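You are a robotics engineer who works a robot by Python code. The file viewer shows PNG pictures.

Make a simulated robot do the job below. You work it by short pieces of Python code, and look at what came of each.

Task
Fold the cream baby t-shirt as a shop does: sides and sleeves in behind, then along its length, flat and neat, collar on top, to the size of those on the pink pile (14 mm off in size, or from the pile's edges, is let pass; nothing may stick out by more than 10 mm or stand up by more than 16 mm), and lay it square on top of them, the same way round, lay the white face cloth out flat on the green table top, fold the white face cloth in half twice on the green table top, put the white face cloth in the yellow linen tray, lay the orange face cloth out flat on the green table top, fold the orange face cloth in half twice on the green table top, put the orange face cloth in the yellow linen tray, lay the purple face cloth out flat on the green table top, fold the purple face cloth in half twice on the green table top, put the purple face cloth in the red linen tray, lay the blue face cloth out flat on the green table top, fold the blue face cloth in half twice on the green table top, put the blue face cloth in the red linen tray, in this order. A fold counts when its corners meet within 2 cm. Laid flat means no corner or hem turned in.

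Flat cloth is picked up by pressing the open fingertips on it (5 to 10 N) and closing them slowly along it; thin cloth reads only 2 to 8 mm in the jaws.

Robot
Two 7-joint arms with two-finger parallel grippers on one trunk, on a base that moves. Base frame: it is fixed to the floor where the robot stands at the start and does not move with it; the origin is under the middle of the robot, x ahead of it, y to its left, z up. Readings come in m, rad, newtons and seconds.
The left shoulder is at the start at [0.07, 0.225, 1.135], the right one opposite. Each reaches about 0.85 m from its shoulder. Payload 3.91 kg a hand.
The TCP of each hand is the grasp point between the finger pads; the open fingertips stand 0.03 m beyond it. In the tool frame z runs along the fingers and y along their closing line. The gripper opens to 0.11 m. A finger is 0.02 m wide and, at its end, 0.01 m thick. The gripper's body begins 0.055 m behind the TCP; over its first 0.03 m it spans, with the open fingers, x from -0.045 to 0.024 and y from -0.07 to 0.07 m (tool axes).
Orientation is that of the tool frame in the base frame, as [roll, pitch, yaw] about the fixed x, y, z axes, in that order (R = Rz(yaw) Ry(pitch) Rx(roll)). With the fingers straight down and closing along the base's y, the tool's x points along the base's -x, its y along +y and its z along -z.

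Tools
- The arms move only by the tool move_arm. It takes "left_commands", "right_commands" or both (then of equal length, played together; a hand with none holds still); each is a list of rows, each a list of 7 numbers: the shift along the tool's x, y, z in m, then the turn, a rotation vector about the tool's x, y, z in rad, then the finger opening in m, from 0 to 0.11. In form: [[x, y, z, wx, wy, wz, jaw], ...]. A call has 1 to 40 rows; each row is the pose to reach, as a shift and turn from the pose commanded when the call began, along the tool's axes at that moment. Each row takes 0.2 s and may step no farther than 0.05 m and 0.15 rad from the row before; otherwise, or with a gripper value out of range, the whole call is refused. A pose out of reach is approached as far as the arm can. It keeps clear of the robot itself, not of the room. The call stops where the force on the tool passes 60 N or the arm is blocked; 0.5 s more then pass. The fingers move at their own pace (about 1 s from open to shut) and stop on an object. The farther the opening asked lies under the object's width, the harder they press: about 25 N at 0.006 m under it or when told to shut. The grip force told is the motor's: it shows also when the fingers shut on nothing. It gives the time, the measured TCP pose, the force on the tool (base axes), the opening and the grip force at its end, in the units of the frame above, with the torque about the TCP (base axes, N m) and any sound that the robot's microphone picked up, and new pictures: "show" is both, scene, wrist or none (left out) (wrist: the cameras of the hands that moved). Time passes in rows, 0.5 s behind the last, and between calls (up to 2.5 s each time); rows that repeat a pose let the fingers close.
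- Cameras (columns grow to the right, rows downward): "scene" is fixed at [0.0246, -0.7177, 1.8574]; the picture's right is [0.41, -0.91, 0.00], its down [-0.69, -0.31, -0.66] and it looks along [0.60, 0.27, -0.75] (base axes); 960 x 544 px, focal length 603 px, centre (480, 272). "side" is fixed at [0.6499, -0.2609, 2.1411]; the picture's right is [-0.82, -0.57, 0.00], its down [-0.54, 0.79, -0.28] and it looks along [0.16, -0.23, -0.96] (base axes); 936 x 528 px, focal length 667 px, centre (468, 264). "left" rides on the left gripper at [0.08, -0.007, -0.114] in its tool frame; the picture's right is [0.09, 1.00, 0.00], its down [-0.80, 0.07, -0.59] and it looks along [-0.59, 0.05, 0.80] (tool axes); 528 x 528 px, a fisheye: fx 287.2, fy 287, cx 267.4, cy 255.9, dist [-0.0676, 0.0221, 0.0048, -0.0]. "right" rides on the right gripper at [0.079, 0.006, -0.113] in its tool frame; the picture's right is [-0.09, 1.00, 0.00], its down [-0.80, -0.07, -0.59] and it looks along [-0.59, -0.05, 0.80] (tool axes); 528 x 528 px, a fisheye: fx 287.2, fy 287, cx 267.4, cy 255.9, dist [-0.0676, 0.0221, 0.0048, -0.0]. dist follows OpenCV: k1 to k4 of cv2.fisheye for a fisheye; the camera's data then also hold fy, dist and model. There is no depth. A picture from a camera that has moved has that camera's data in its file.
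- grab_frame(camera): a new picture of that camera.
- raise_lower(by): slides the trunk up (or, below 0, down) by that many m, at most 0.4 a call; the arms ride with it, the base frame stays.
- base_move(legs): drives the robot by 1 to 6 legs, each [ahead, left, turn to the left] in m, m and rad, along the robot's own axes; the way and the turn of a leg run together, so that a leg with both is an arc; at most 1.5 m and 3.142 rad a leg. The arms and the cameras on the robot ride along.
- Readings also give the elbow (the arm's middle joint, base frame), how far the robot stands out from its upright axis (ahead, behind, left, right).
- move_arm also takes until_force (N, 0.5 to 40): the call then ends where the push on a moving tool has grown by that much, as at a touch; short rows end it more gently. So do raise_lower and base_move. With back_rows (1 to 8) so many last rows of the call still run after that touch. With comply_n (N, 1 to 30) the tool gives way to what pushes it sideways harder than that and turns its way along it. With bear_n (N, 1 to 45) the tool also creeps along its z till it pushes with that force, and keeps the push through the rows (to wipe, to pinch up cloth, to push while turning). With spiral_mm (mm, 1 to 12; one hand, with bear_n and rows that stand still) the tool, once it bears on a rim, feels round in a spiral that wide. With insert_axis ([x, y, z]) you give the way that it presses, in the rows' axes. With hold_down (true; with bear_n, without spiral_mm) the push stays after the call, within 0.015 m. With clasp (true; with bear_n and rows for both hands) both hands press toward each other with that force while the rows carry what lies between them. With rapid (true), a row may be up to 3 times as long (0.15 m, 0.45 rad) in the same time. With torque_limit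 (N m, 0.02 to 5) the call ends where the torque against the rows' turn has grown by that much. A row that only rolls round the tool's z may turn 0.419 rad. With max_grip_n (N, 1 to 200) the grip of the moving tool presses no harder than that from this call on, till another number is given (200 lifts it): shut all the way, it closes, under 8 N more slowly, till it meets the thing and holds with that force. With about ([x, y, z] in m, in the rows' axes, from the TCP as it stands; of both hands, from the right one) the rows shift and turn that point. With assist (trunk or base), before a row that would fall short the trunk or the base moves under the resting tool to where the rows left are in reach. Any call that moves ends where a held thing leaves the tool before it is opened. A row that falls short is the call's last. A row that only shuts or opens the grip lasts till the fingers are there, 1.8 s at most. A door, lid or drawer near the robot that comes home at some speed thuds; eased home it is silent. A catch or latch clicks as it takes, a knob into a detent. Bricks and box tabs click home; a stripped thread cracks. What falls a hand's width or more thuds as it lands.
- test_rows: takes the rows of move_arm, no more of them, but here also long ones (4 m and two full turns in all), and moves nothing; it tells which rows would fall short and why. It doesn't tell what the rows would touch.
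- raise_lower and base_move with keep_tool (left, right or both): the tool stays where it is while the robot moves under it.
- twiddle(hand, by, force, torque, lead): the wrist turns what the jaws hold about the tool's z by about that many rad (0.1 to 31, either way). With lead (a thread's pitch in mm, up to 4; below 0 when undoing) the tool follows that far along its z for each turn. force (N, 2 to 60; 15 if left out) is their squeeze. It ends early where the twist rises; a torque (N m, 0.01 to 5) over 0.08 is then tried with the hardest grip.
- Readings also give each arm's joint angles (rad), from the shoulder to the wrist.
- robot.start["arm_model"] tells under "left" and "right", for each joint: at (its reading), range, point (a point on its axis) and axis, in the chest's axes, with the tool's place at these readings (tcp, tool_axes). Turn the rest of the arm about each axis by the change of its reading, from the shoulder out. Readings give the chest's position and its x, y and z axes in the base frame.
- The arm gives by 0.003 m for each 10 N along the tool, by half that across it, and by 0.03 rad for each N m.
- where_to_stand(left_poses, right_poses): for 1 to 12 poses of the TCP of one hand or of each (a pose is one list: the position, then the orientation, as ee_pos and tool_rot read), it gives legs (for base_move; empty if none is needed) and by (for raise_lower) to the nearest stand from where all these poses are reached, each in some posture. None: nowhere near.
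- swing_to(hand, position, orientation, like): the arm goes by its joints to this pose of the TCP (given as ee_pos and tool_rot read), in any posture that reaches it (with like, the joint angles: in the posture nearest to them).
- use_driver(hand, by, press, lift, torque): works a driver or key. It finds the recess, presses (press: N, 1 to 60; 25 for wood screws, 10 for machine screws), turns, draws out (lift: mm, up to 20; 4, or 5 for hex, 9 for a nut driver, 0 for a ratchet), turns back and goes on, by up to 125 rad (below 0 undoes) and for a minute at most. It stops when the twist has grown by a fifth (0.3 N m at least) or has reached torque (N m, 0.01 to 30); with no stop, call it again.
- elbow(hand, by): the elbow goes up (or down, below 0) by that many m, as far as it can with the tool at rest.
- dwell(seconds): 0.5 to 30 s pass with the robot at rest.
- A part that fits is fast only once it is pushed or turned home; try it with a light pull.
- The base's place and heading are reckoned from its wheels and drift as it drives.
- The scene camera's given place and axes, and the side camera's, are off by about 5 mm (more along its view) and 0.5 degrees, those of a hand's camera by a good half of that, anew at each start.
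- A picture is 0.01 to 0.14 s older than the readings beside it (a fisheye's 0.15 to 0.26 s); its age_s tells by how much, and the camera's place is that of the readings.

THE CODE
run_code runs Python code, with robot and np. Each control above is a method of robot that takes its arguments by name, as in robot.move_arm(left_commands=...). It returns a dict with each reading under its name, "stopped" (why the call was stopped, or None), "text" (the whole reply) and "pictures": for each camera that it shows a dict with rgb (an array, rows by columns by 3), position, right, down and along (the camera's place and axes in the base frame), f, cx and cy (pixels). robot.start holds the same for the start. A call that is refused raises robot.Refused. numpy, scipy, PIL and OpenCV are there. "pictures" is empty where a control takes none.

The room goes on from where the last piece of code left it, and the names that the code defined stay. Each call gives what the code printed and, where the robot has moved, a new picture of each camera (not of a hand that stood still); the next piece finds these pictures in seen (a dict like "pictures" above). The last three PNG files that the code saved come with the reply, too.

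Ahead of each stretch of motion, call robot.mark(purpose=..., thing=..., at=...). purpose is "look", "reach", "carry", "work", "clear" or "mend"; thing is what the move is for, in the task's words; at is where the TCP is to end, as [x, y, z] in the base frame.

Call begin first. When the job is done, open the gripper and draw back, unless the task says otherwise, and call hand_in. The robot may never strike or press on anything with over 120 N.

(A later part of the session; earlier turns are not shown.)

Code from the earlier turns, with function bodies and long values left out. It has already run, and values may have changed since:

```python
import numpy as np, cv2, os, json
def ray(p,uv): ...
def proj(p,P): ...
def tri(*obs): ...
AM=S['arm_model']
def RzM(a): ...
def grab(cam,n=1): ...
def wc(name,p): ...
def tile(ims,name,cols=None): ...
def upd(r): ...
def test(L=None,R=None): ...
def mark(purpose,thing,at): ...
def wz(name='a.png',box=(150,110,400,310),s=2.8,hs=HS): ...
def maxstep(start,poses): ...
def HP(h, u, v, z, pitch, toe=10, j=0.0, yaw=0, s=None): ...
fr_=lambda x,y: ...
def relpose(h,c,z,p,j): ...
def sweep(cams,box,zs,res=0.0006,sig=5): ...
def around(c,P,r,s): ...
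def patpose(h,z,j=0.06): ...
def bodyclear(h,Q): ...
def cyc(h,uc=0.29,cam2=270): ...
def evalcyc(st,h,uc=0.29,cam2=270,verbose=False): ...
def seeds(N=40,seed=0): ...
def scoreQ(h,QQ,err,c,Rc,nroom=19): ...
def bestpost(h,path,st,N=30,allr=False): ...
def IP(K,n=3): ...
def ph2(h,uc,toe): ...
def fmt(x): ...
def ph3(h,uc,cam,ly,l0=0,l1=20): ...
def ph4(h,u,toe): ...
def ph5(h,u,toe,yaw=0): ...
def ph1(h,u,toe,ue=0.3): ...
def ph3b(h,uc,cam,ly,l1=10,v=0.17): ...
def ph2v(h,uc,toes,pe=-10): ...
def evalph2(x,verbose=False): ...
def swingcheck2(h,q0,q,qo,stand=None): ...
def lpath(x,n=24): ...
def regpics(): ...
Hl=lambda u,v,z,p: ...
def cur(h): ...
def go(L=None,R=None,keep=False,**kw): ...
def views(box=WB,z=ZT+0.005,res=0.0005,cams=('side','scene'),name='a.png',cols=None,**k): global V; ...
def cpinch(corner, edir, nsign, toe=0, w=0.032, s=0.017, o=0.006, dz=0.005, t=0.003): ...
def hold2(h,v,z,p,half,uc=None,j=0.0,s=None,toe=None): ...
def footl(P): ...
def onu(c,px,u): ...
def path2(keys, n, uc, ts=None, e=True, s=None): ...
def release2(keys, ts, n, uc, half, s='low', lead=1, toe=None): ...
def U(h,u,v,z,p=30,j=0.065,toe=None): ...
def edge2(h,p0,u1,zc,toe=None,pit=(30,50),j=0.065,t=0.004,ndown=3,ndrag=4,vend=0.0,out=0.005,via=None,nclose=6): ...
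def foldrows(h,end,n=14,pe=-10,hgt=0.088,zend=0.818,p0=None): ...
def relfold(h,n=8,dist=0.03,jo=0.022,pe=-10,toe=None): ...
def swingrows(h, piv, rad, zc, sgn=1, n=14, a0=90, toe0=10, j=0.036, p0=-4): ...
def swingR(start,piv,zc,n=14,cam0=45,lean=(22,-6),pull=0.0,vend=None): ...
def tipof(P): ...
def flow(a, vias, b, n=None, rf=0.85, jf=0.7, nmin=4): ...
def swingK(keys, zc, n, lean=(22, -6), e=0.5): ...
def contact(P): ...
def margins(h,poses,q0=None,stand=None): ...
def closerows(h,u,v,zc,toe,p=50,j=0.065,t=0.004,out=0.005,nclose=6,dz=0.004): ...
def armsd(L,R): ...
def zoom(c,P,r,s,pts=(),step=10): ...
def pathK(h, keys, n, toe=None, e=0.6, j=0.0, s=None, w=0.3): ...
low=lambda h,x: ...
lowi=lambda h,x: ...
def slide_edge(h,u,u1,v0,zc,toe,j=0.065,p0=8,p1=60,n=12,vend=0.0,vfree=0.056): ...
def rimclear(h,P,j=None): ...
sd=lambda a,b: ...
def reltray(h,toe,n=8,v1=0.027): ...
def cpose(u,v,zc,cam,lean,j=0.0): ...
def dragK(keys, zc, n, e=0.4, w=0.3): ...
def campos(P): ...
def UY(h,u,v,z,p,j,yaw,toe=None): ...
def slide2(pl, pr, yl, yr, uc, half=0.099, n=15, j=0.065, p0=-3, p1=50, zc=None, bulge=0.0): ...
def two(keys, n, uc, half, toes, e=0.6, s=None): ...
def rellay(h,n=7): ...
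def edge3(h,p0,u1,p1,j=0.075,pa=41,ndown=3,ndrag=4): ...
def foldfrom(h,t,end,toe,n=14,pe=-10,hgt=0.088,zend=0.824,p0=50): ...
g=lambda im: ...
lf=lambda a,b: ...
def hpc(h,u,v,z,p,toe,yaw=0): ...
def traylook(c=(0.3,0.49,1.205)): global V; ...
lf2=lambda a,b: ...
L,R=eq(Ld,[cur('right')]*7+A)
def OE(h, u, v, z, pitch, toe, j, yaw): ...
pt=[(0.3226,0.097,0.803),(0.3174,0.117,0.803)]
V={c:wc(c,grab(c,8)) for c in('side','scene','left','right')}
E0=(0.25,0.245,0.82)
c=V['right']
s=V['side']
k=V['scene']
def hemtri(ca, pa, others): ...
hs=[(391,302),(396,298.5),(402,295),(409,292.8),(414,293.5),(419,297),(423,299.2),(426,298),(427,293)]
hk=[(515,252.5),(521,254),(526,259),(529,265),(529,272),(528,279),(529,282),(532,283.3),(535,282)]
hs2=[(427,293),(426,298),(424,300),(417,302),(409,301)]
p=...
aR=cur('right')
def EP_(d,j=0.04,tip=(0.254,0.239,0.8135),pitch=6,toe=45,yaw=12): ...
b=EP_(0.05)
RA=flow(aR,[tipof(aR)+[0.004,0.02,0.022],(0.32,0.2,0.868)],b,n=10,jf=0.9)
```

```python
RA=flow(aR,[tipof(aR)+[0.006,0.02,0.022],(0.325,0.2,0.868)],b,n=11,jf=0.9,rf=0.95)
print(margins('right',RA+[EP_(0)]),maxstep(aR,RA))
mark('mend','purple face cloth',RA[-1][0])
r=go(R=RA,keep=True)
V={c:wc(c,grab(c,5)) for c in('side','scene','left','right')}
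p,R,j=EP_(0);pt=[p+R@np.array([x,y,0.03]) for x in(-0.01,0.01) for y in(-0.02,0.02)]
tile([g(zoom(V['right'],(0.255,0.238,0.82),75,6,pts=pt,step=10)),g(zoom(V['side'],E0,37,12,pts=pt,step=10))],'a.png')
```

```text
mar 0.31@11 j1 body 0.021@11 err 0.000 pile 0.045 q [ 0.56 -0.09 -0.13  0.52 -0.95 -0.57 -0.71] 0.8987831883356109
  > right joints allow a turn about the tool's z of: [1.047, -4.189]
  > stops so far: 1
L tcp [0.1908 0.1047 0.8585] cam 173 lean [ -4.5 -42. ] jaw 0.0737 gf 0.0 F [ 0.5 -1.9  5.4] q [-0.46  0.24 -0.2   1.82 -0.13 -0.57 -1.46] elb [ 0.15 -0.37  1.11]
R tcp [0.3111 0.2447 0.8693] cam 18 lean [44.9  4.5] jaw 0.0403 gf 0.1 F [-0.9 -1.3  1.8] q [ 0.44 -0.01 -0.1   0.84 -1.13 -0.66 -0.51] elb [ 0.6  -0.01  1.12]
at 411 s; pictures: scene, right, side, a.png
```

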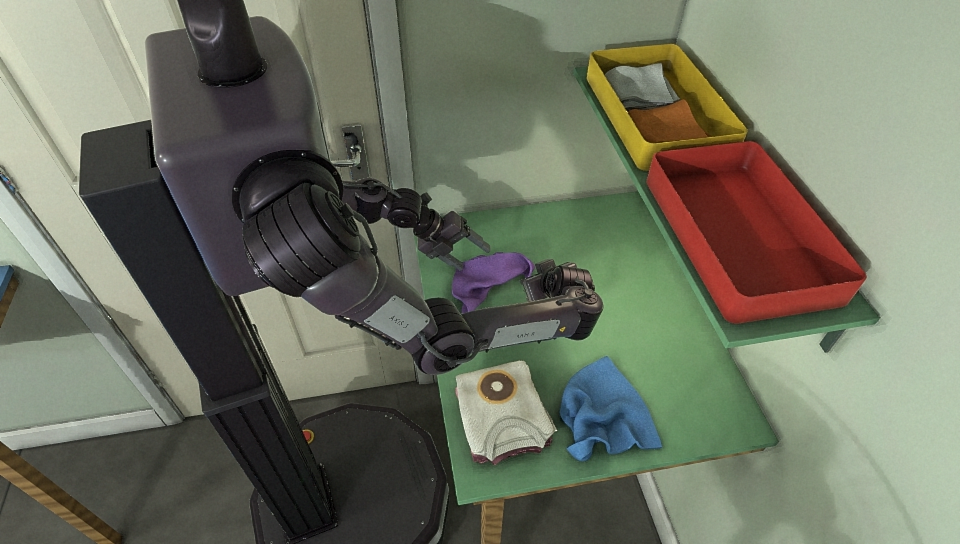

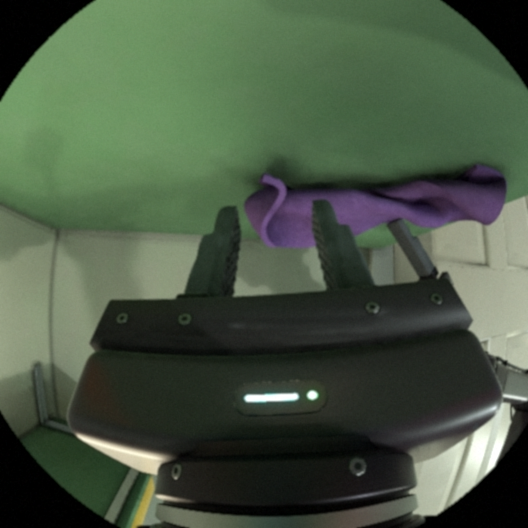

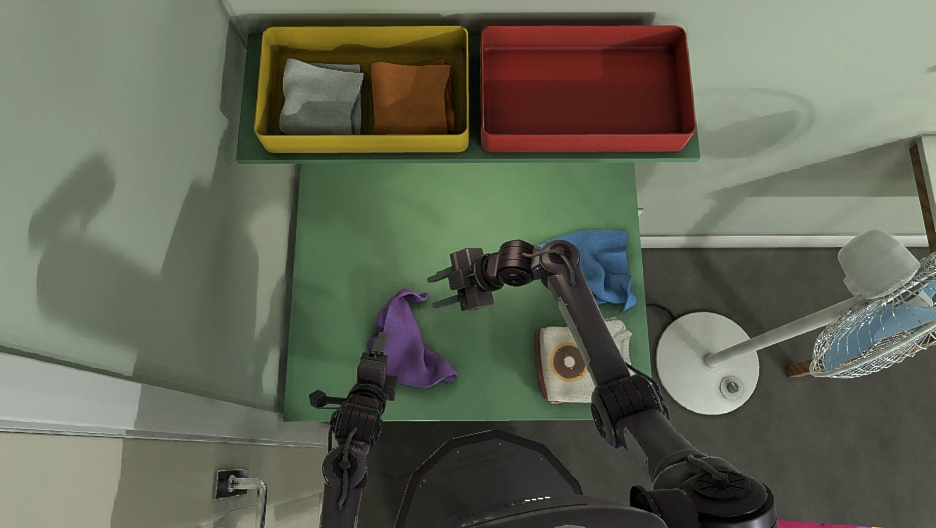

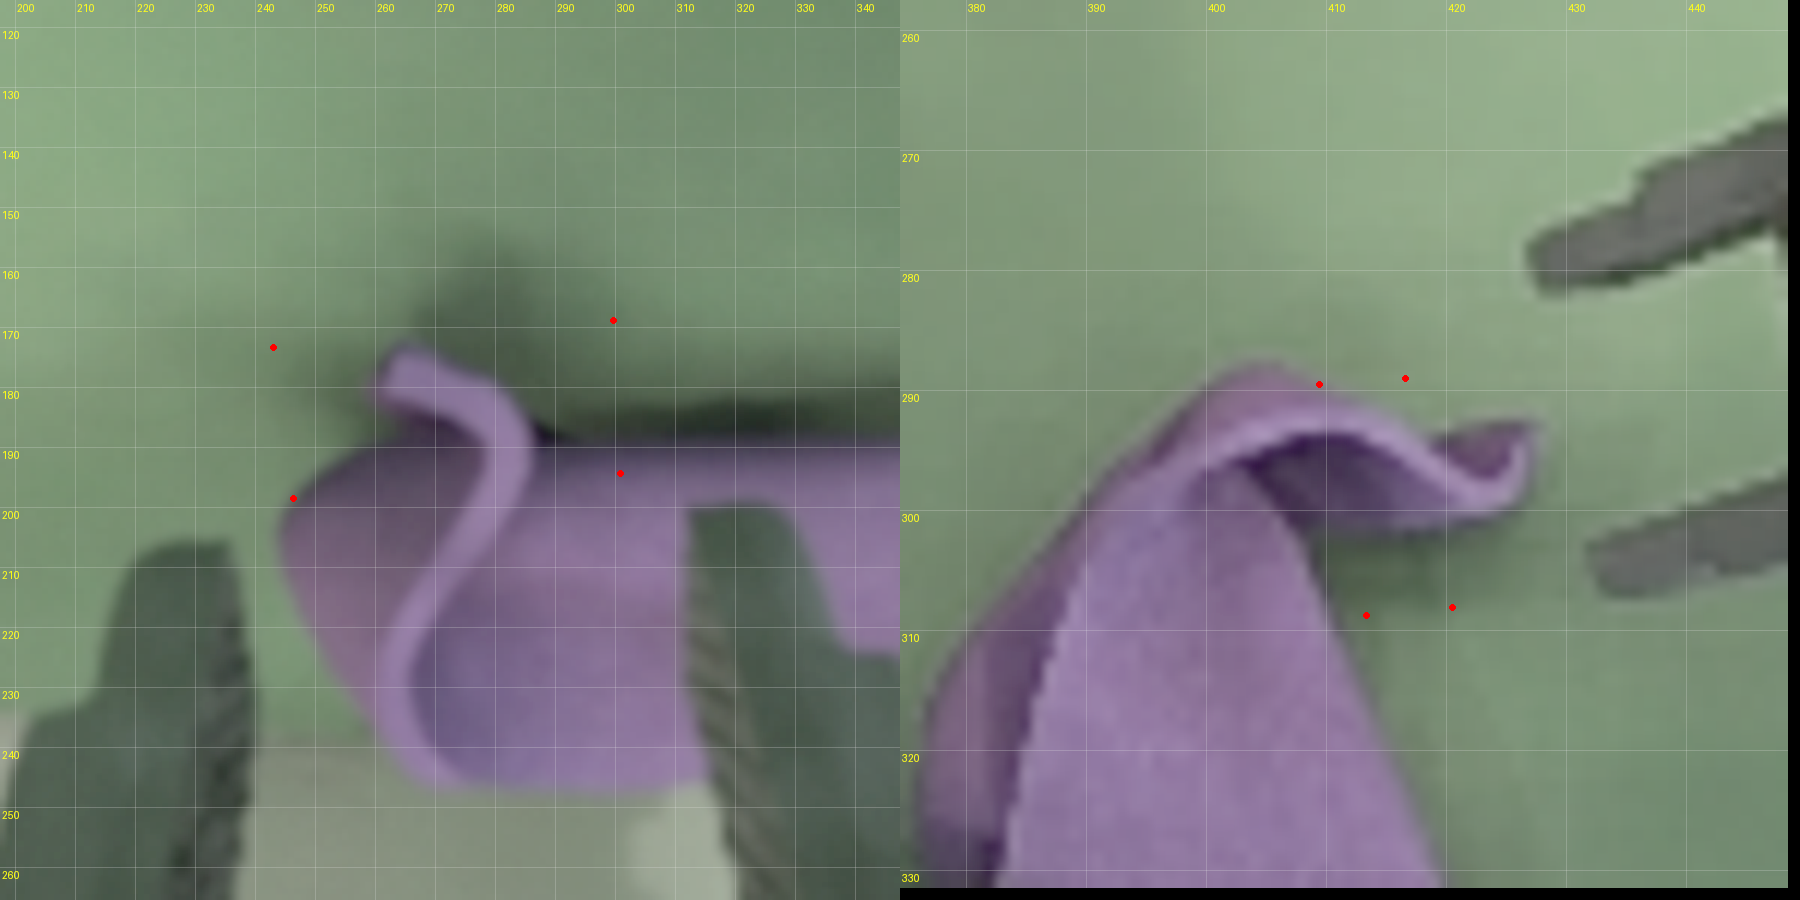

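```python
c=V['right'];s=V['side']
p,R,j=EP_(0);t0=p+R[:,2]*0.03
hr=[(263,177),(275,182),(282,190),(278,200),(270,213),(263,228),(265,240),(272,245)]
for q in [(427,293),(426,298),(423,299.2),(419,297),(414,293.5),(409,292.8),(402,295)]:
    P,e=hemtri(s,q,[(c,hr),(k,hk)]);print(q,P,e,'tool',np.round(R.T@(P-t0),3))
```

```text
(427, 293) [0.2786 0.2495 0.8205] 0.0007 tool [ 0.014 -0.006 -0.023]
(426, 298) [0.2768 0.2387 0.8221] 0.0018 tool [ 0.009  0.004 -0.022]
(423, 299.2) [0.2709 0.2355 0.8254] 0.0001 tool [ 0.002  0.006 -0.02 ]
(419, 297) [0.2633 0.2383 0.8327] 0.0002 tool [-0.007  0.001 -0.02 ]
(414, 293.5) [0.2551 0.2397 0.8571] 0.001 tool [-0.03  -0.005 -0.031]
(409, 292.8) [0.2441 0.2442 0.8443] 0.0021 tool [-0.027 -0.01  -0.015]
(402, 295) [0.2309 0.2382 0.851 ] 0.0006 tool [-0.042 -0.008 -0.01 ]
at 411 s; pictures: none, as the robot has not moved
```

```python
tipE=(0.254,0.2375,0.8135)
RB=[EP_(d,tip=tipE) for d in(0.042,0.026,0.010,0.002,0.0)]+[EP_(0,j=0.0,tip=tipE)]
mark('reach','purple face cloth',RB[-1][0])
r=go(R=RB)
wz(hs=('right',),box=(150,100,400,310),s=3.5)
```

```text
> right joints allow a turn about the tool's z of: [0.873, -4.363]
  > stops so far: 1
L tcp [0.1907 0.1046 0.8585] cam 173 lean [ -4.5 -42. ] jaw 0.0737 gf 0.1 F [ 0.4 -1.6  5.7] q [-0.46  0.24 -0.2   1.82 -0.14 -0.57 -1.46] elb [ 0.15 -0.37  1.11]
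R tcp [0.2755 0.2389 0.8345] cam 18 lean [44.9  4.5] jaw 0.0030 gf 25.0 F [-1.1 -0.5  1. ] q [ 0.52 -0.08 -0.16  0.59 -0.96 -0.57 -0.66] elb [0.57 0.01 1.13]
at 413 s; pictures: scene, right, side, a.png
```

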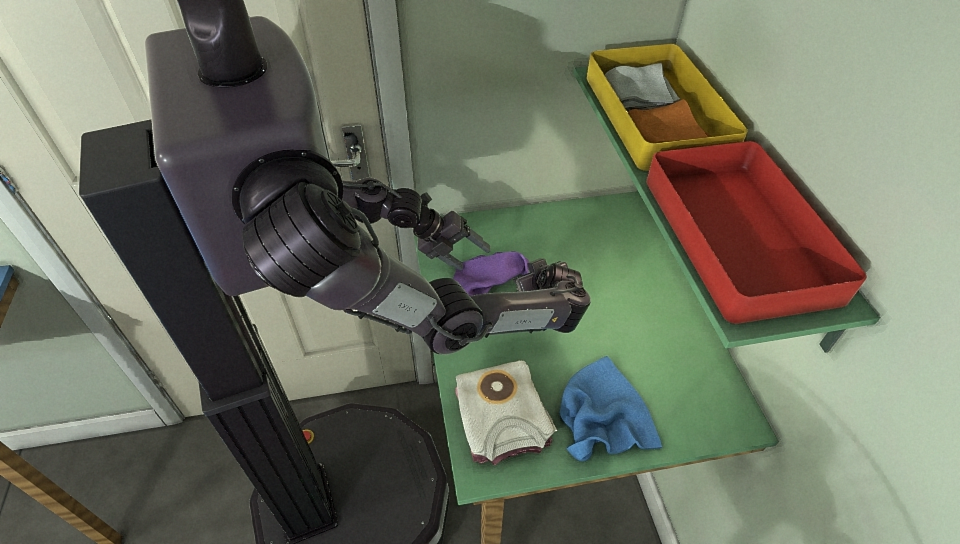

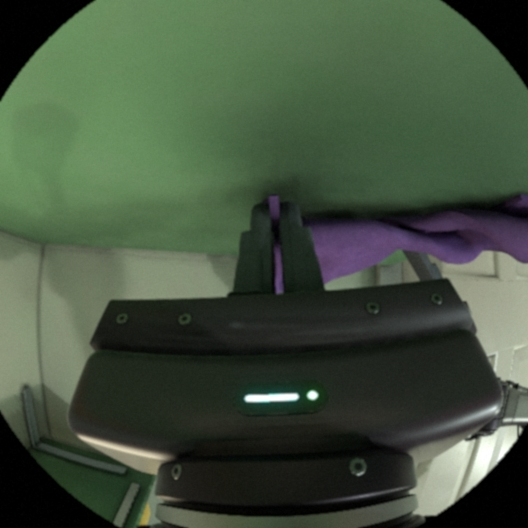

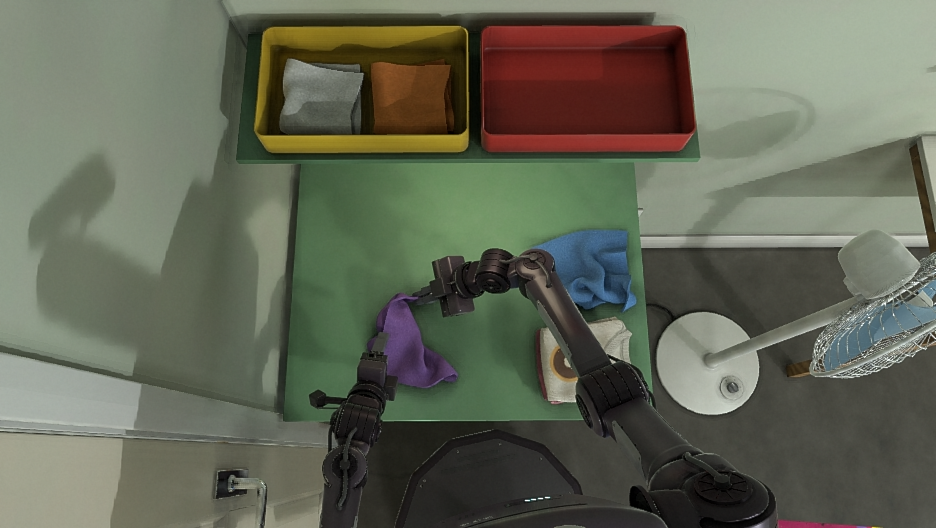

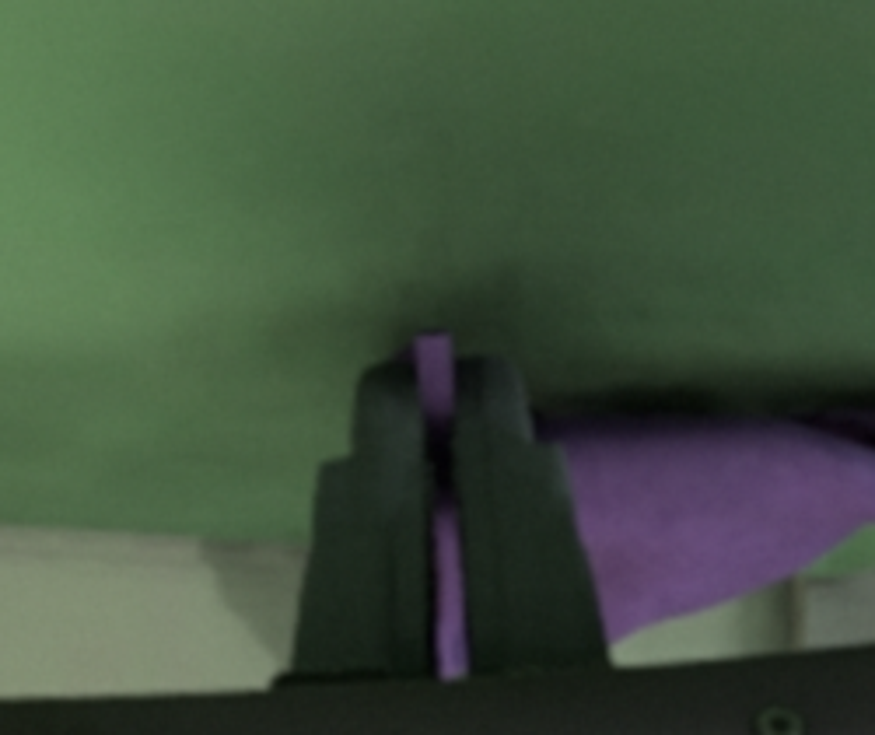

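```python
def LG(u,v,z,be,de,j=0.05,roll=0):
    b,d=np.radians([be,de]);zt=np.array([np.cos(b)*np.cos(d),np.sin(b)*np.cos(d),-np.sin(d)])
    x=np.array([0,0,-1.]);x=x-zt*(x@zt);x/=np.linalg.norm(x);R=np.c_[x,np.cross(zt,x),zt]@RzM(np.radians(roll))
    return (np.array([u,v,z])-zt*0.03,R,j)
aL=cur('left');aR=cur('right')
for tp_,be,de,ro in[((0.21,0.10,0.96),80,15,0),((0.21,0.10,0.96),80,15,20),((0.21,0.14,0.96),80,20,20),((0.21,0.14,0.96),60,20,20),((0.21,0.14,0.96),95,20,20),((0.24,0.2,0.95),70,20,10),((0.24,0.2,0.95),50,20,10),((0.22,0.2,0.95),90,20,10)]:
    b=LG(*tp_,be,de,0.05,ro);Lx=flow(aL,[tipof(aL)+[-0.008,-0.02,0.04]],b)
    print(tp_,be,de,ro,len(Lx),margins('left',Lx),'camz %.3f'%min(campos(x)[2] for x in Lx))
for e in[(0.28,0.24,1.17,30,24),(0.28,0.24,1.17,20,10),(0.27,0.22,1.16,35,15)]:
    Rx=flow(aR,[(0.255,0.225,0.95)],HP('right',*e))
    print(e,len(Rx),margins('right',Rx))
```

```text
(0.21, 0.1, 0.96) 80 15 0 17 mar 0.21@16 j1 body -0.006@15 err 0.000 handle 0.020 q [-0.74 -0.19  0.2   2.   -0.64  0.   -0.21] camz 0.899
(0.21, 0.1, 0.96) 80 15 20 14 mar 0.30@13 j1 body 0.014@13 err 0.000 handle 0.028 q [-0.76 -0.1   0.14  2.   -0.55  0.03 -0.51] camz 0.909
(0.21, 0.14, 0.96) 80 20 20 13 mar 0.29@12 j1 body 0.005@12 err 0.000 handle 0.032 q [-0.64 -0.12  0.11  2.   -0.5  -0.18 -0.49] camz 0.921
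(0.21, 0.14, 0.96) 60 20 20 12 mar 0.50@11 j1 body 0.044@11 err 0.000 wall 0.034 handle -0.029 q [-0.45  0.1   0.23  1.88 -0.92 -0.13 -0.33] camz 0.925
(0.21, 0.14, 0.96) 95 20 20 15 mar 0.17@14 j1 body -0.025@14 err 0.000  q [-0.72 -0.24 -0.07  2.01 -0.13 -0.12 -0.62] camz 0.917
(0.24, 0.2, 0.95) 70 20 10 14 mar 0.29@13 j1 body 0.011@13 err 0.000 handle 0.006 q [-0.38 -0.11  0.12  1.8  -0.66 -0.27 -0.33] camz 0.920
(0.24, 0.2, 0.95) 50 20 10 13 mar 0.36@10 j4 body 0.044@12 err 0.000 wall 0.012 handle -0.030 q [-0.16  0.09  0.18  1.61 -1.07 -0.2  -0.2 ] camz 0.920
(0.22, 0.2, 0.95) 90 20 10 16 mar 0.15@15 j1 body -0.036@15 err 0.000 handle 0.050 q [-0.5  -0.25 -0.02  1.86 -0.21 -0.2  -0.46] camz 0.917
(0.28, 0.24, 1.17, 30, 24) 11 mar 0.02@10 j1 body -0.040@8 err 0.000  q [ 0.27 -0.38 -0.24  1.96 -0.85 -1.74 -0.42]
(0.28, 0.24, 1.17, 20, 10) 11 mar 0.00@6 j1 body -0.040@7 err 0.003  q [ 0.46 -0.39 -0.32  1.77 -0.61 -2.01 -0.44]
(0.27, 0.22, 1.16, 35, 15) 11 mar 0.24@10 j5 body 0.008@10 err 0.000  q [ 0.38 -0.11 -0.59  1.97 -0.6  -1.77 -0.26]
at 413 s; pictures: none, as the robot has not moved
```

```python
for e in[(0.28,0.22,1.135,45,24,0,0),(0.28,0.22,1.135,45,15,0,20),(0.28,0.22,1.135,40,10,0,30),(0.28,0.22,1.135,50,5,0,35),(0.28,0.22,1.135,40,0,0,45),(0.29,0.24,1.135,35,20,0,15)]:
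    Rx=flow(aR,[(0.255,0.225,0.95)],HP('right',*e))
    print(e,len(Rx),margins('right',Rx),test(R=Rx)[:80])
```

```text
(0.28, 0.22, 1.135, 45, 24, 0, 0) 10 mar 0.34@0 j1 body 0.021@1 err 0.000  q [ 0.38  0.29 -0.87  2.12 -0.01 -1.4  -0.53] every row is in reach
(0.28, 0.22, 1.135, 45, 15, 0, 20) 10 mar 0.34@0 j1 body 0.023@1 err 0.000  q [ 0.21  0.04 -0.49  2.09 -0.68 -1.39 -0.56] every row is in reach
(0.28, 0.22, 1.135, 40, 10, 0, 30) 10 mar 0.06@9 j1 body -0.050@9 err 0.000  q [ 0.2  -0.34 -0.19  1.98 -1.26 -1.59 -0.53] every row is in reach
(0.28, 0.22, 1.135, 50, 5, 0, 35) 10 mar 0.34@0 j1 body 0.023@0 err 0.000  q [ 0.23  0.16 -0.55  2.11 -0.61 -1.3  -0.7 ] every row is in reach
(0.28, 0.22, 1.135, 40, 0, 0, 45) 10 mar 0.01@9 j1 body -0.050@9 err 0.000  q [ 0.21 -0.39 -0.16  1.96 -1.33 -1.64 -0.7 ] every row is in reach
(0.29, 0.24, 1.135, 35, 20, 0, 15) 10 mar 0.00@9 j1 body -0.050@9 err 0.000  q [ 0.2  -0.4  -0.12  1.96 -1.07 -1.61 -0.59] every row is in reach
at 413 s; pictures: scene, side
```

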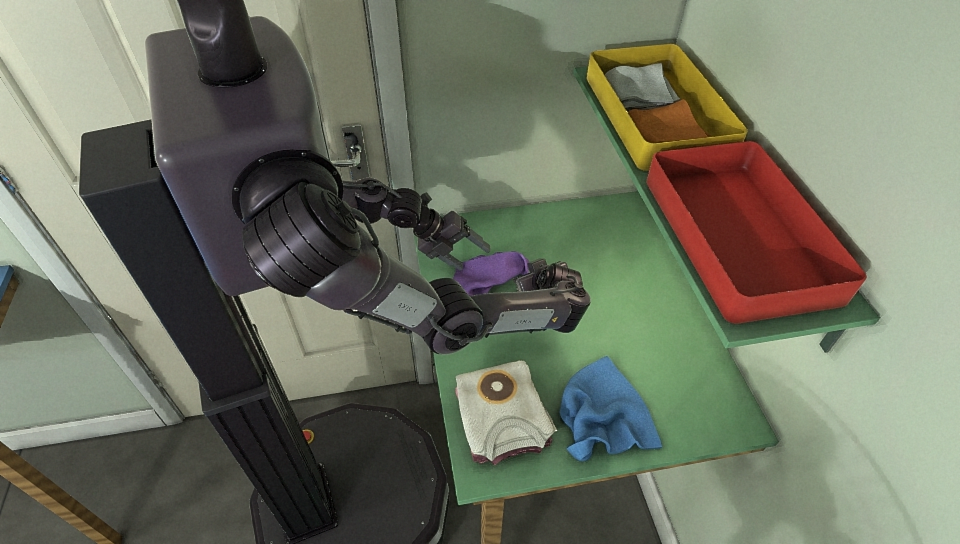

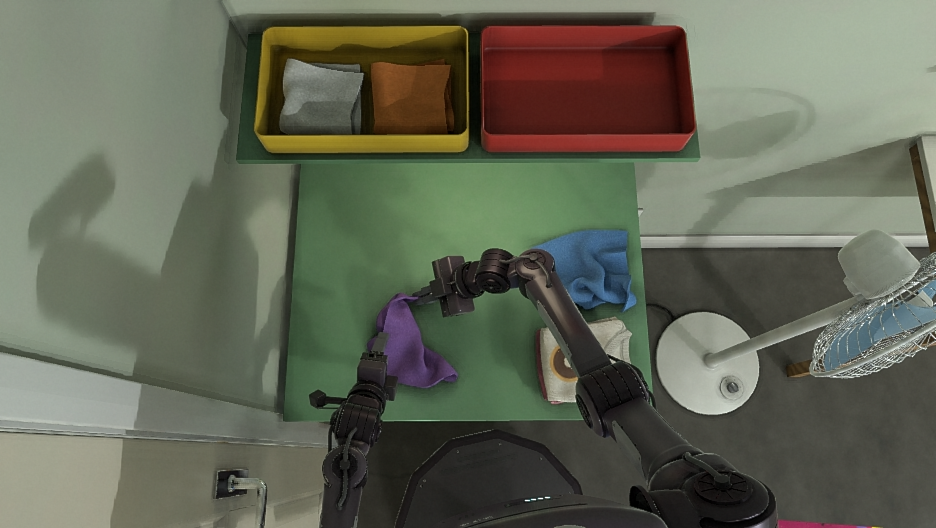

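```python
b=LG(0.195,0.08,0.935,79,25,0.06,25);Lx=flow(aL,[tipof(aL)+[-0.004,-0.016,0.03]],b,n=14,rf=0.95)
Rx=[aR]+flow(aR,[(0.252,0.225,0.93)],HP('right',0.28,0.225,1.135,45,16,0,10),n=13)
Rx=[(p,R,0.0) for p,R,j in Rx]
print(margins('left',Lx),maxstep(aL,Lx),min(campos(x)[2] for x in Lx));print(margins('right',Rx),maxstep(aR,Rx));print(armsd(Lx,Rx));print(test(Lx,Rx))
mark('carry','purple face cloth',Rx[-1][0])
r=go(L=Lx,R=Rx)
robot.dwell(seconds=0.5)
V={c:wc(c,grab(c,5)) for c in('side','scene','left','right')}
C0=(0.26,0.2,0.97)
tile([g(zoom(V['side'],C0,100,4.5,step=20)),g(zoom(V['scene'],C0,100,4.5,step=20))],'a.png')
```

```text
mar 0.36@13 j1 body 0.029@13 err 0.000 handle 0.039 q [-0.78 -0.05  0.16  2.05 -0.53 -0.14 -0.53] 0.7538019458706016 0.9274378704407861
mar 0.32@0 j1 body 0.021@3 err 0.000  q [ 0.35  0.21 -0.74  2.08 -0.28 -1.44 -0.52] 0.7502672702771903
[0.114 0.114 0.114 0.115 0.118 0.125 0.131 0.14  0.152 0.165 0.178 0.19  0.202 0.209]
every row is in reach
  > left joints allow a turn about the tool's z of: [2.967, -0.524]
  > right joints allow a turn about the tool's z of: [5.061, -3.491]
  > stops so far: 1
L tcp [0.1908 0.0528 0.9481] cam 211 lean [ -9.9 -62.9] jaw 0.0600 gf 0.1 F [-0.3 -1.7 -4.4] q [-0.79 -0.04  0.16  2.05 -0.53 -0.13 -0.52] elb [ 0.24 -0.44  1.16]
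R tcp [0.292  0.2058 1.1553] cam 21 lean [ 22.8 -38.3] jaw 0.0030 gf 24.8 F [-1.   1.2  0.2] q [ 0.36  0.22 -0.76  2.09 -0.27 -1.46 -0.52] elb [ 0.66 -0.02  1.11]
at 420 s; pictures: scene, right, left, side, a.png
```

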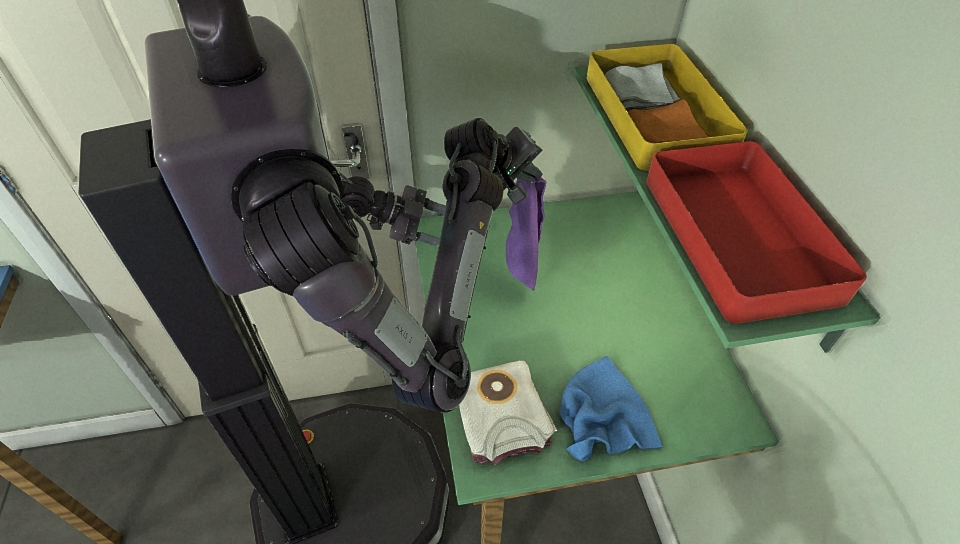

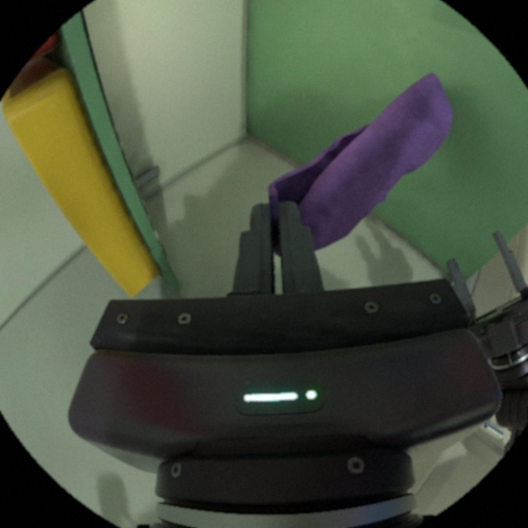

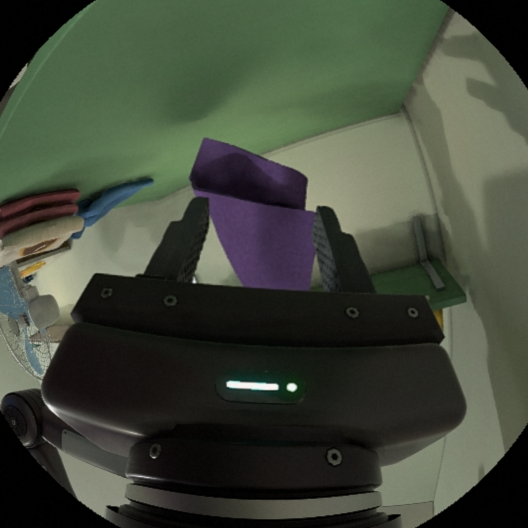

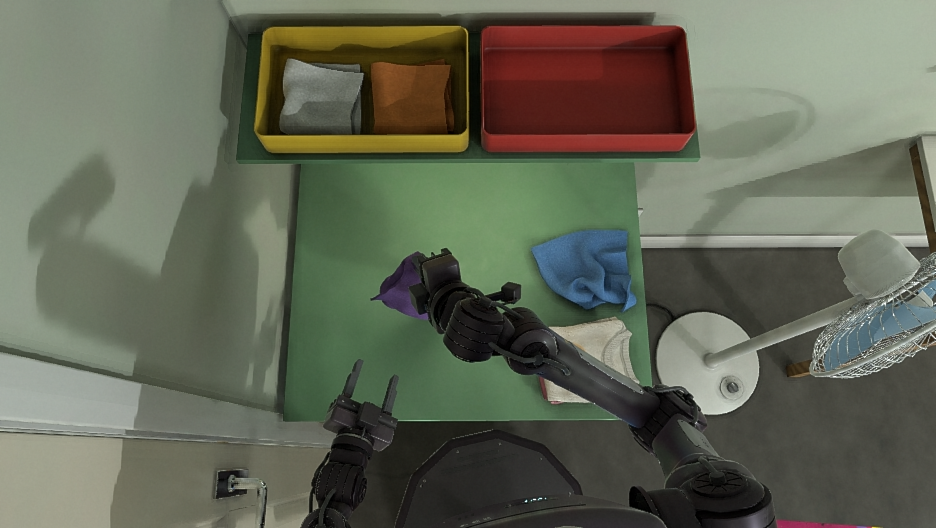

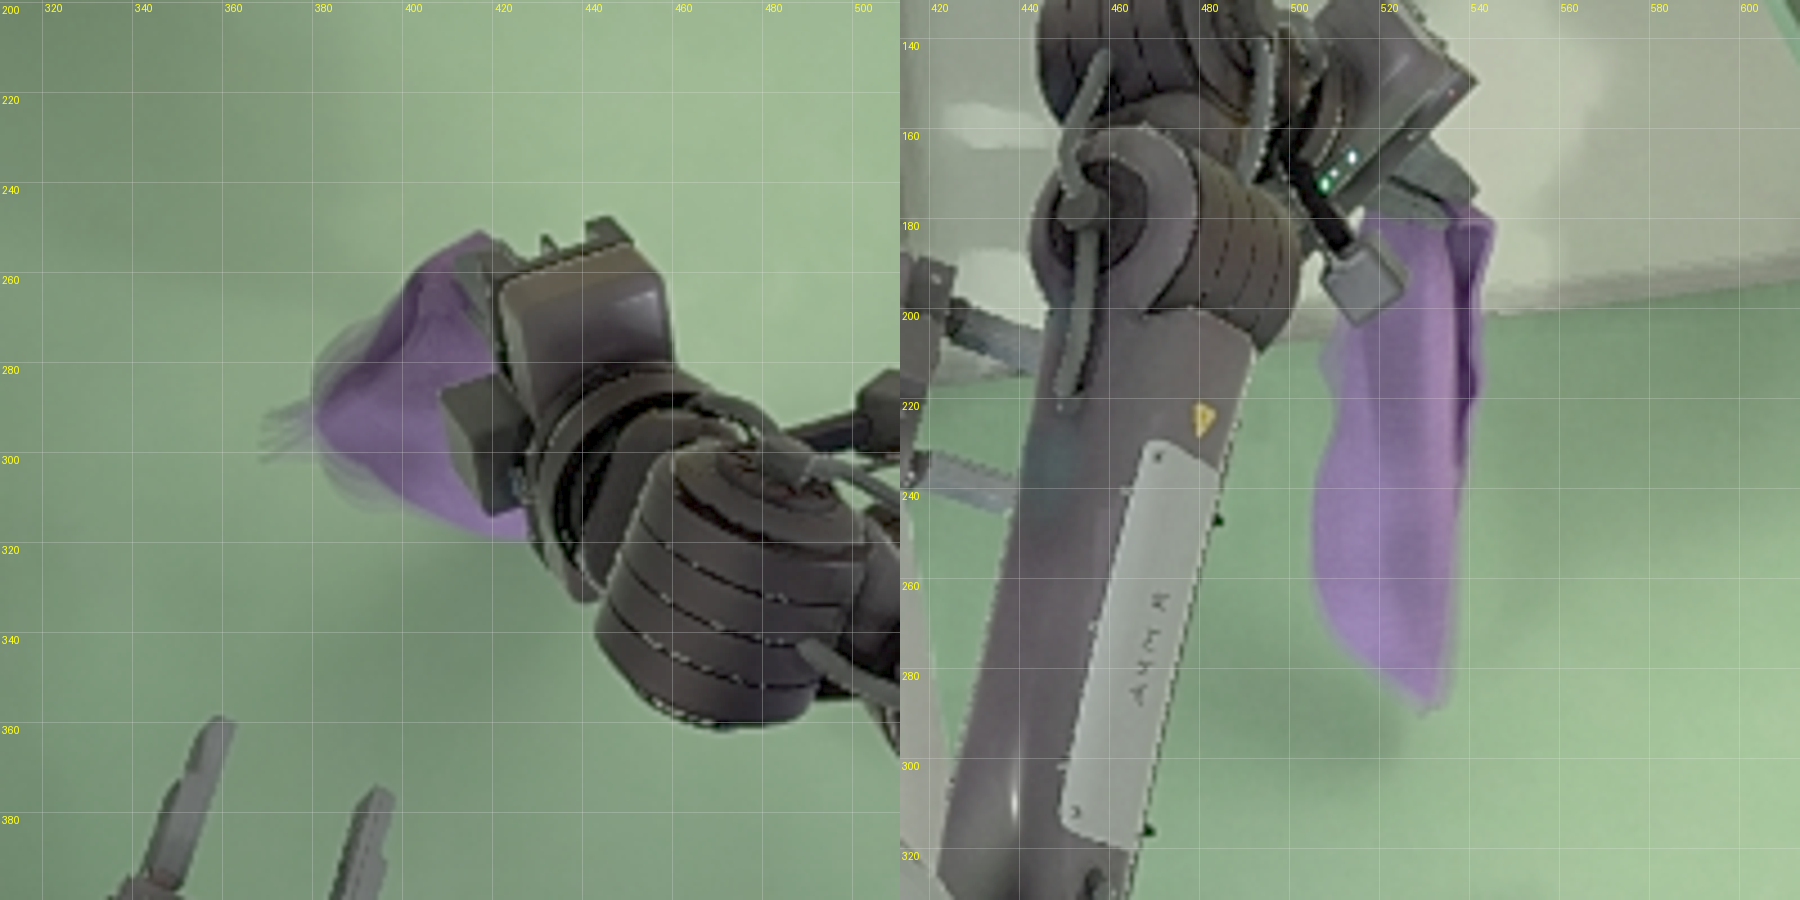

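```python
upd(robot.dwell(seconds=2.0))
V={c:wc(c,grab(c,1)) for c in('side','scene','left','right')}
C0=(0.24,0.21,0.95)
tile([g(zoom(V['side'],C0,60,7,step=10)),g(zoom(V['scene'],C0,70,6,step=10)),g(zoom(V['left'],C0,100,4.2,step=20)),g(zoom(V['right'],C0,100,4.2,step=20))],'a.png',2)
```

```text
at 425 s; pictures: scene, side, a.png
```

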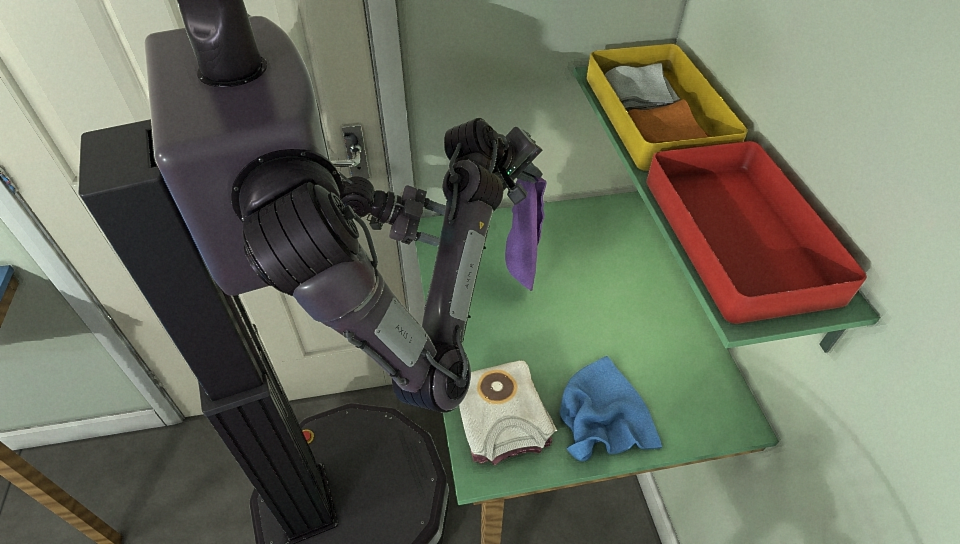

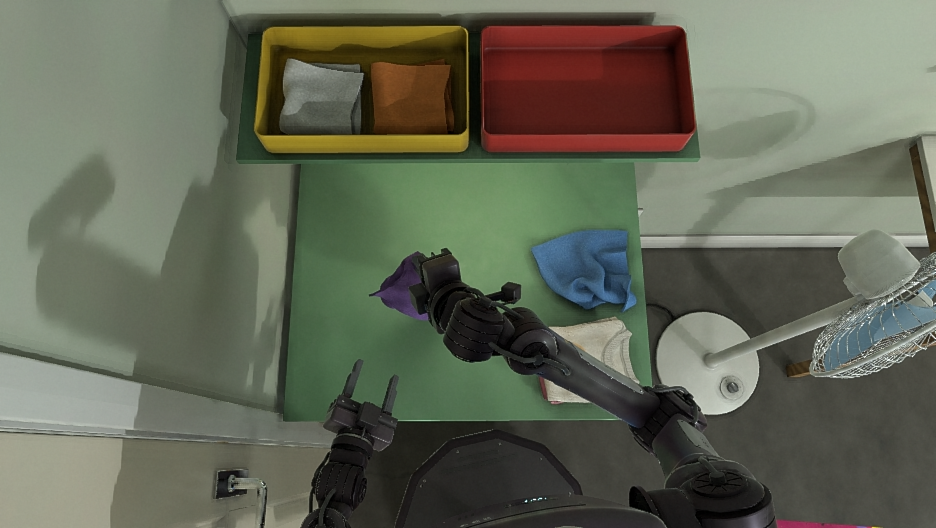

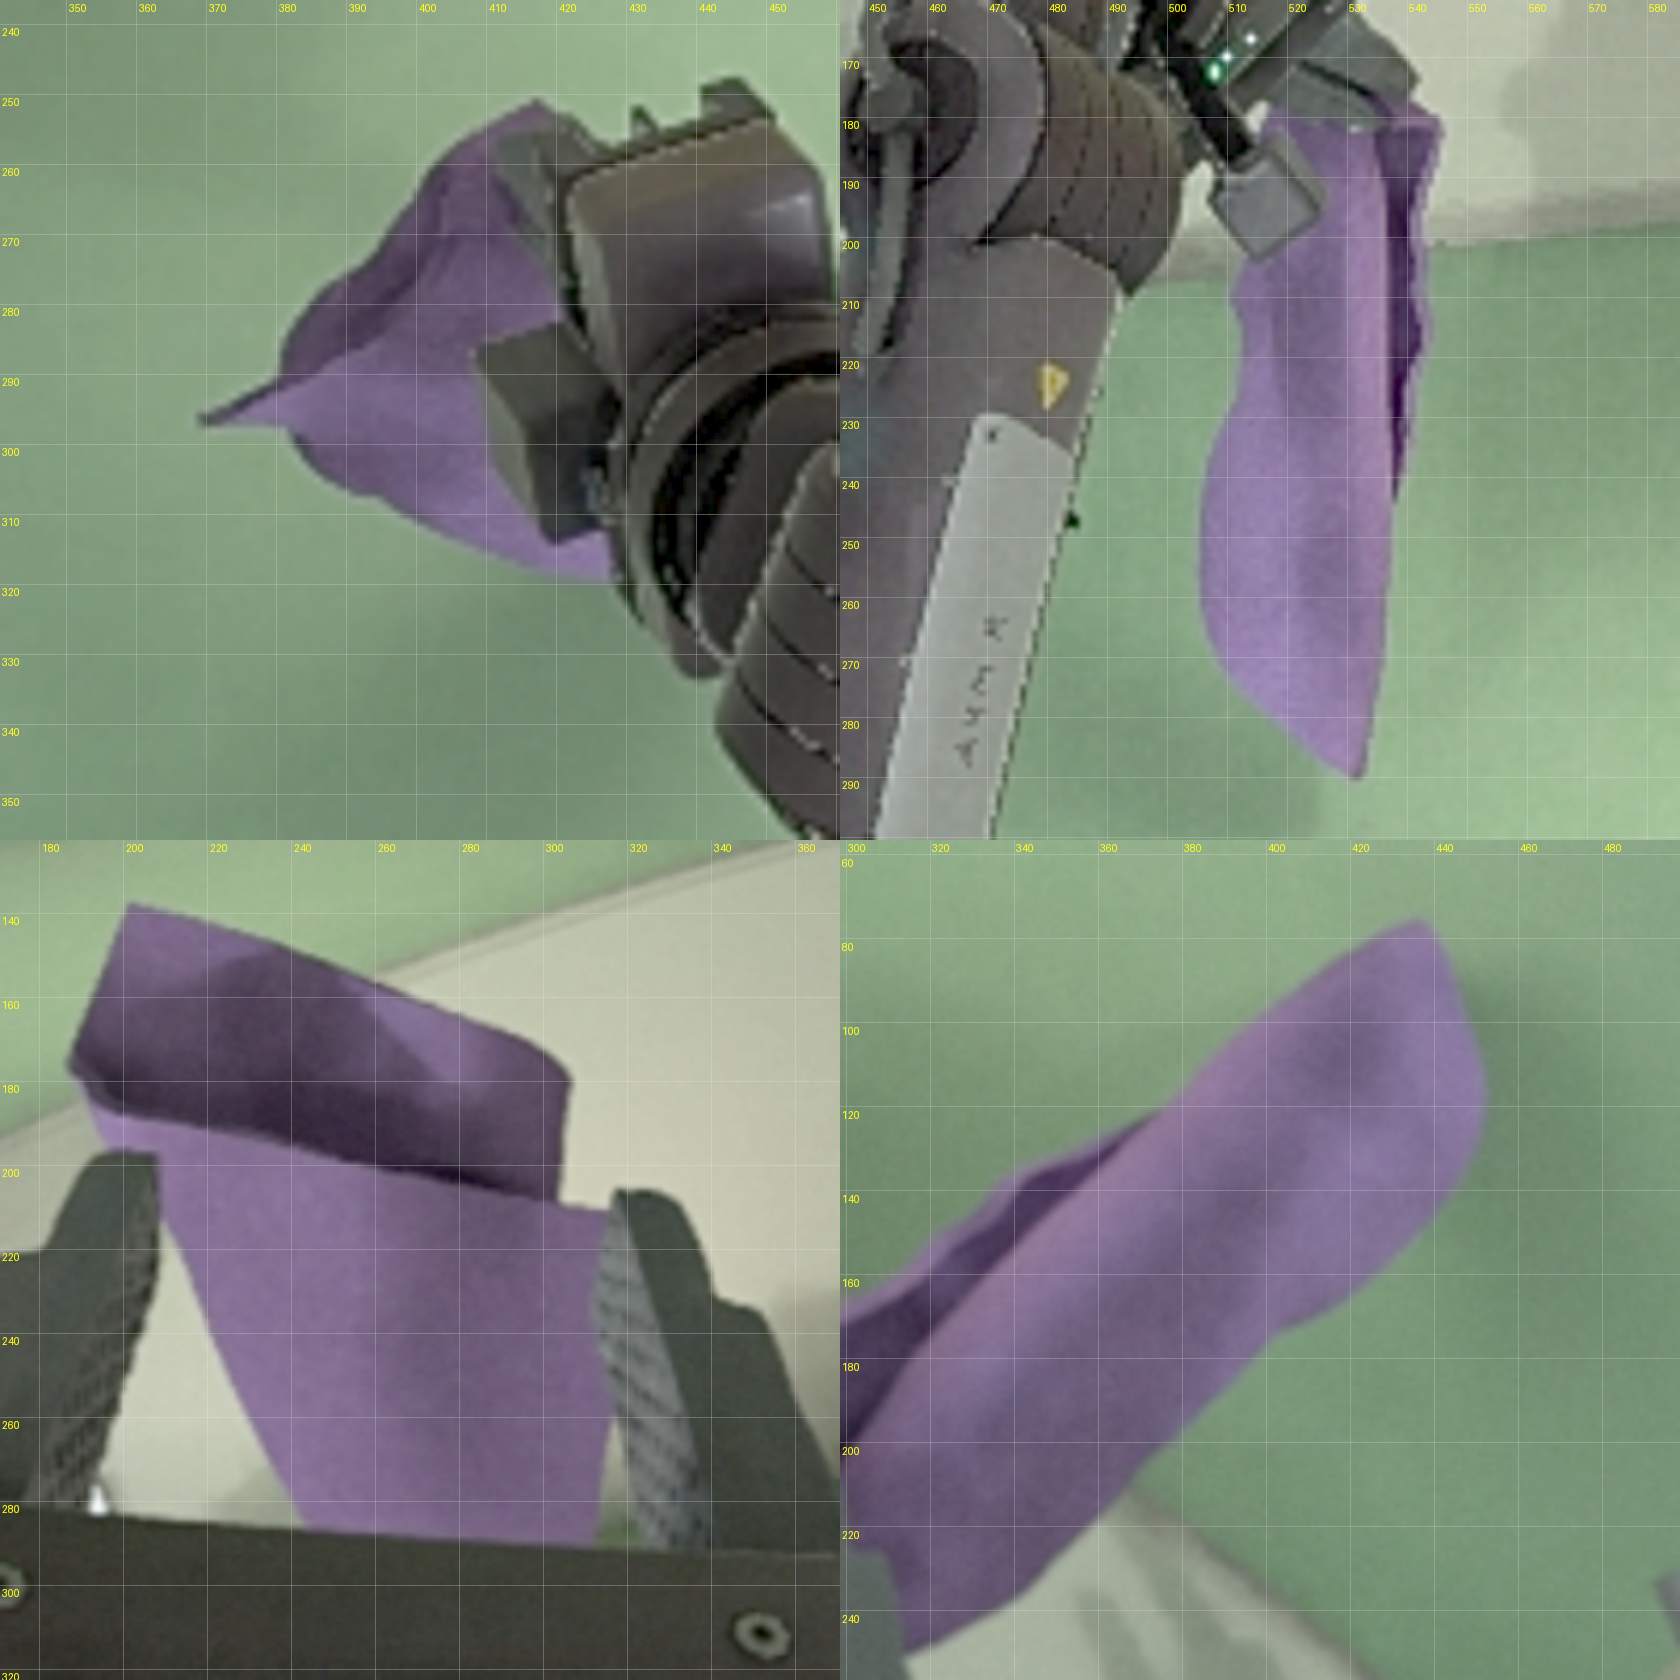

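```python
def hemtri(ca,pa,others,zr=(0.795,1.2)):
    o,d=ray(ca,pa);ts=np.linspace(0,2.0,8000);P=o+ts[:,None]*d;P=P[(P[:,2]>zr[0])&(P[:,2]<zr[1])&(ts>0.06)&(np.linalg.norm(P[:,:2]-[0.3,0.2],axis=1)<0.35)];e=0
    for cb,pl in others:
        pl=np.array(pl,float);pl=np.concatenate([np.linspace(a,b,20) for a,b in zip(pl[:-1],pl[1:])]);q=proj(cb,P);sc=np.linalg.norm(P.mean(0)-cb['position'])/cb['f']
        e=e+(np.linalg.norm(q[:,None]-pl[None],axis=-1).min(1)*sc)**2
    i=e.argmin();return np.round(P[i],4),round(float(np.sqrt(e[i])),4)
l,s,k,c=V['left'],V['side'],V['scene'],V['right']
print('T',tri((l,(318,211)),(s,(369,296.5))),proj(k,tri((l,(318,211)),(s,(369,296.5)))[0]))
print('C',tri((l,(201,138)),(k,(532,290)),(c,(437,76))))
lo_s=[(369,296.5),(381,297.5),(386,303),(395,307.5),(410,316),(428,319)]
for p in[(303,208),(280,204),(260,200),(230,193),(200,187)]:print('low',p,hemtri(l,p,[(s,lo_s)]))
up_s=[(369,296),(380,291),(392,285),(400,275)]
for p in[(318,230),(317,255),(315,270),(312,288)]:print('up',p,hemtri(l,p,[(s,up_s)]))
d_s=[(380,291),(381,285),(386,278),(394,273),(402,260)]
for p in[(306,180),(305,195),(303,207)]:print('D',p,hemtri(l,p,[(s,d_s)]))
print(tipof(cur('right')))
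```

```text
T (array([0.1847, 0.2106, 0.9519]), [np.float64(0.004091494661785557), np.float64(0.004091494661785475)]) [511.379  213.2875]
C (array([0.307 , 0.2337, 0.8219]), [np.float64(0.005028961101367526), np.float64(0.00560957011562759), np.float64(0.00966090978936173)])
low (303, 208) (array([0.2027, 0.2104, 0.9441]), 0.0001)
low (280, 204) (array([0.2207, 0.1979, 0.9333]), 0.0004)
low (260, 200) (array([0.2366, 0.1906, 0.9235]), 0.0008)
low (230, 193) (array([0.2613, 0.1826, 0.9073]), 0.0002)
low (200, 187) (array([0.2899, 0.1786, 0.8901]), 0.0059)
up (318, 230) (array([0.1952, 0.2139, 0.9702]), 0.0003)
up (317, 255) (array([0.2029, 0.2097, 0.9945]), 0.0001)
up (315, 270) (array([0.2091, 0.2083, 1.0093]), 0.0003)
up (312, 288) (array([0.2175, 0.2071, 1.0276]), 0.0001)
D (306, 180) (array([0.1969, 0.2421, 0.9163]), 0.0003)
D (305, 195) (array([0.204 , 0.2451, 0.932 ]), 0.0001)
D (303, 207) (array([0.2115, 0.2491, 0.9446]), 0.0003)
[0.2803 0.2245 1.1347]
at 425 s; pictures: none, as the robot has not moved
```

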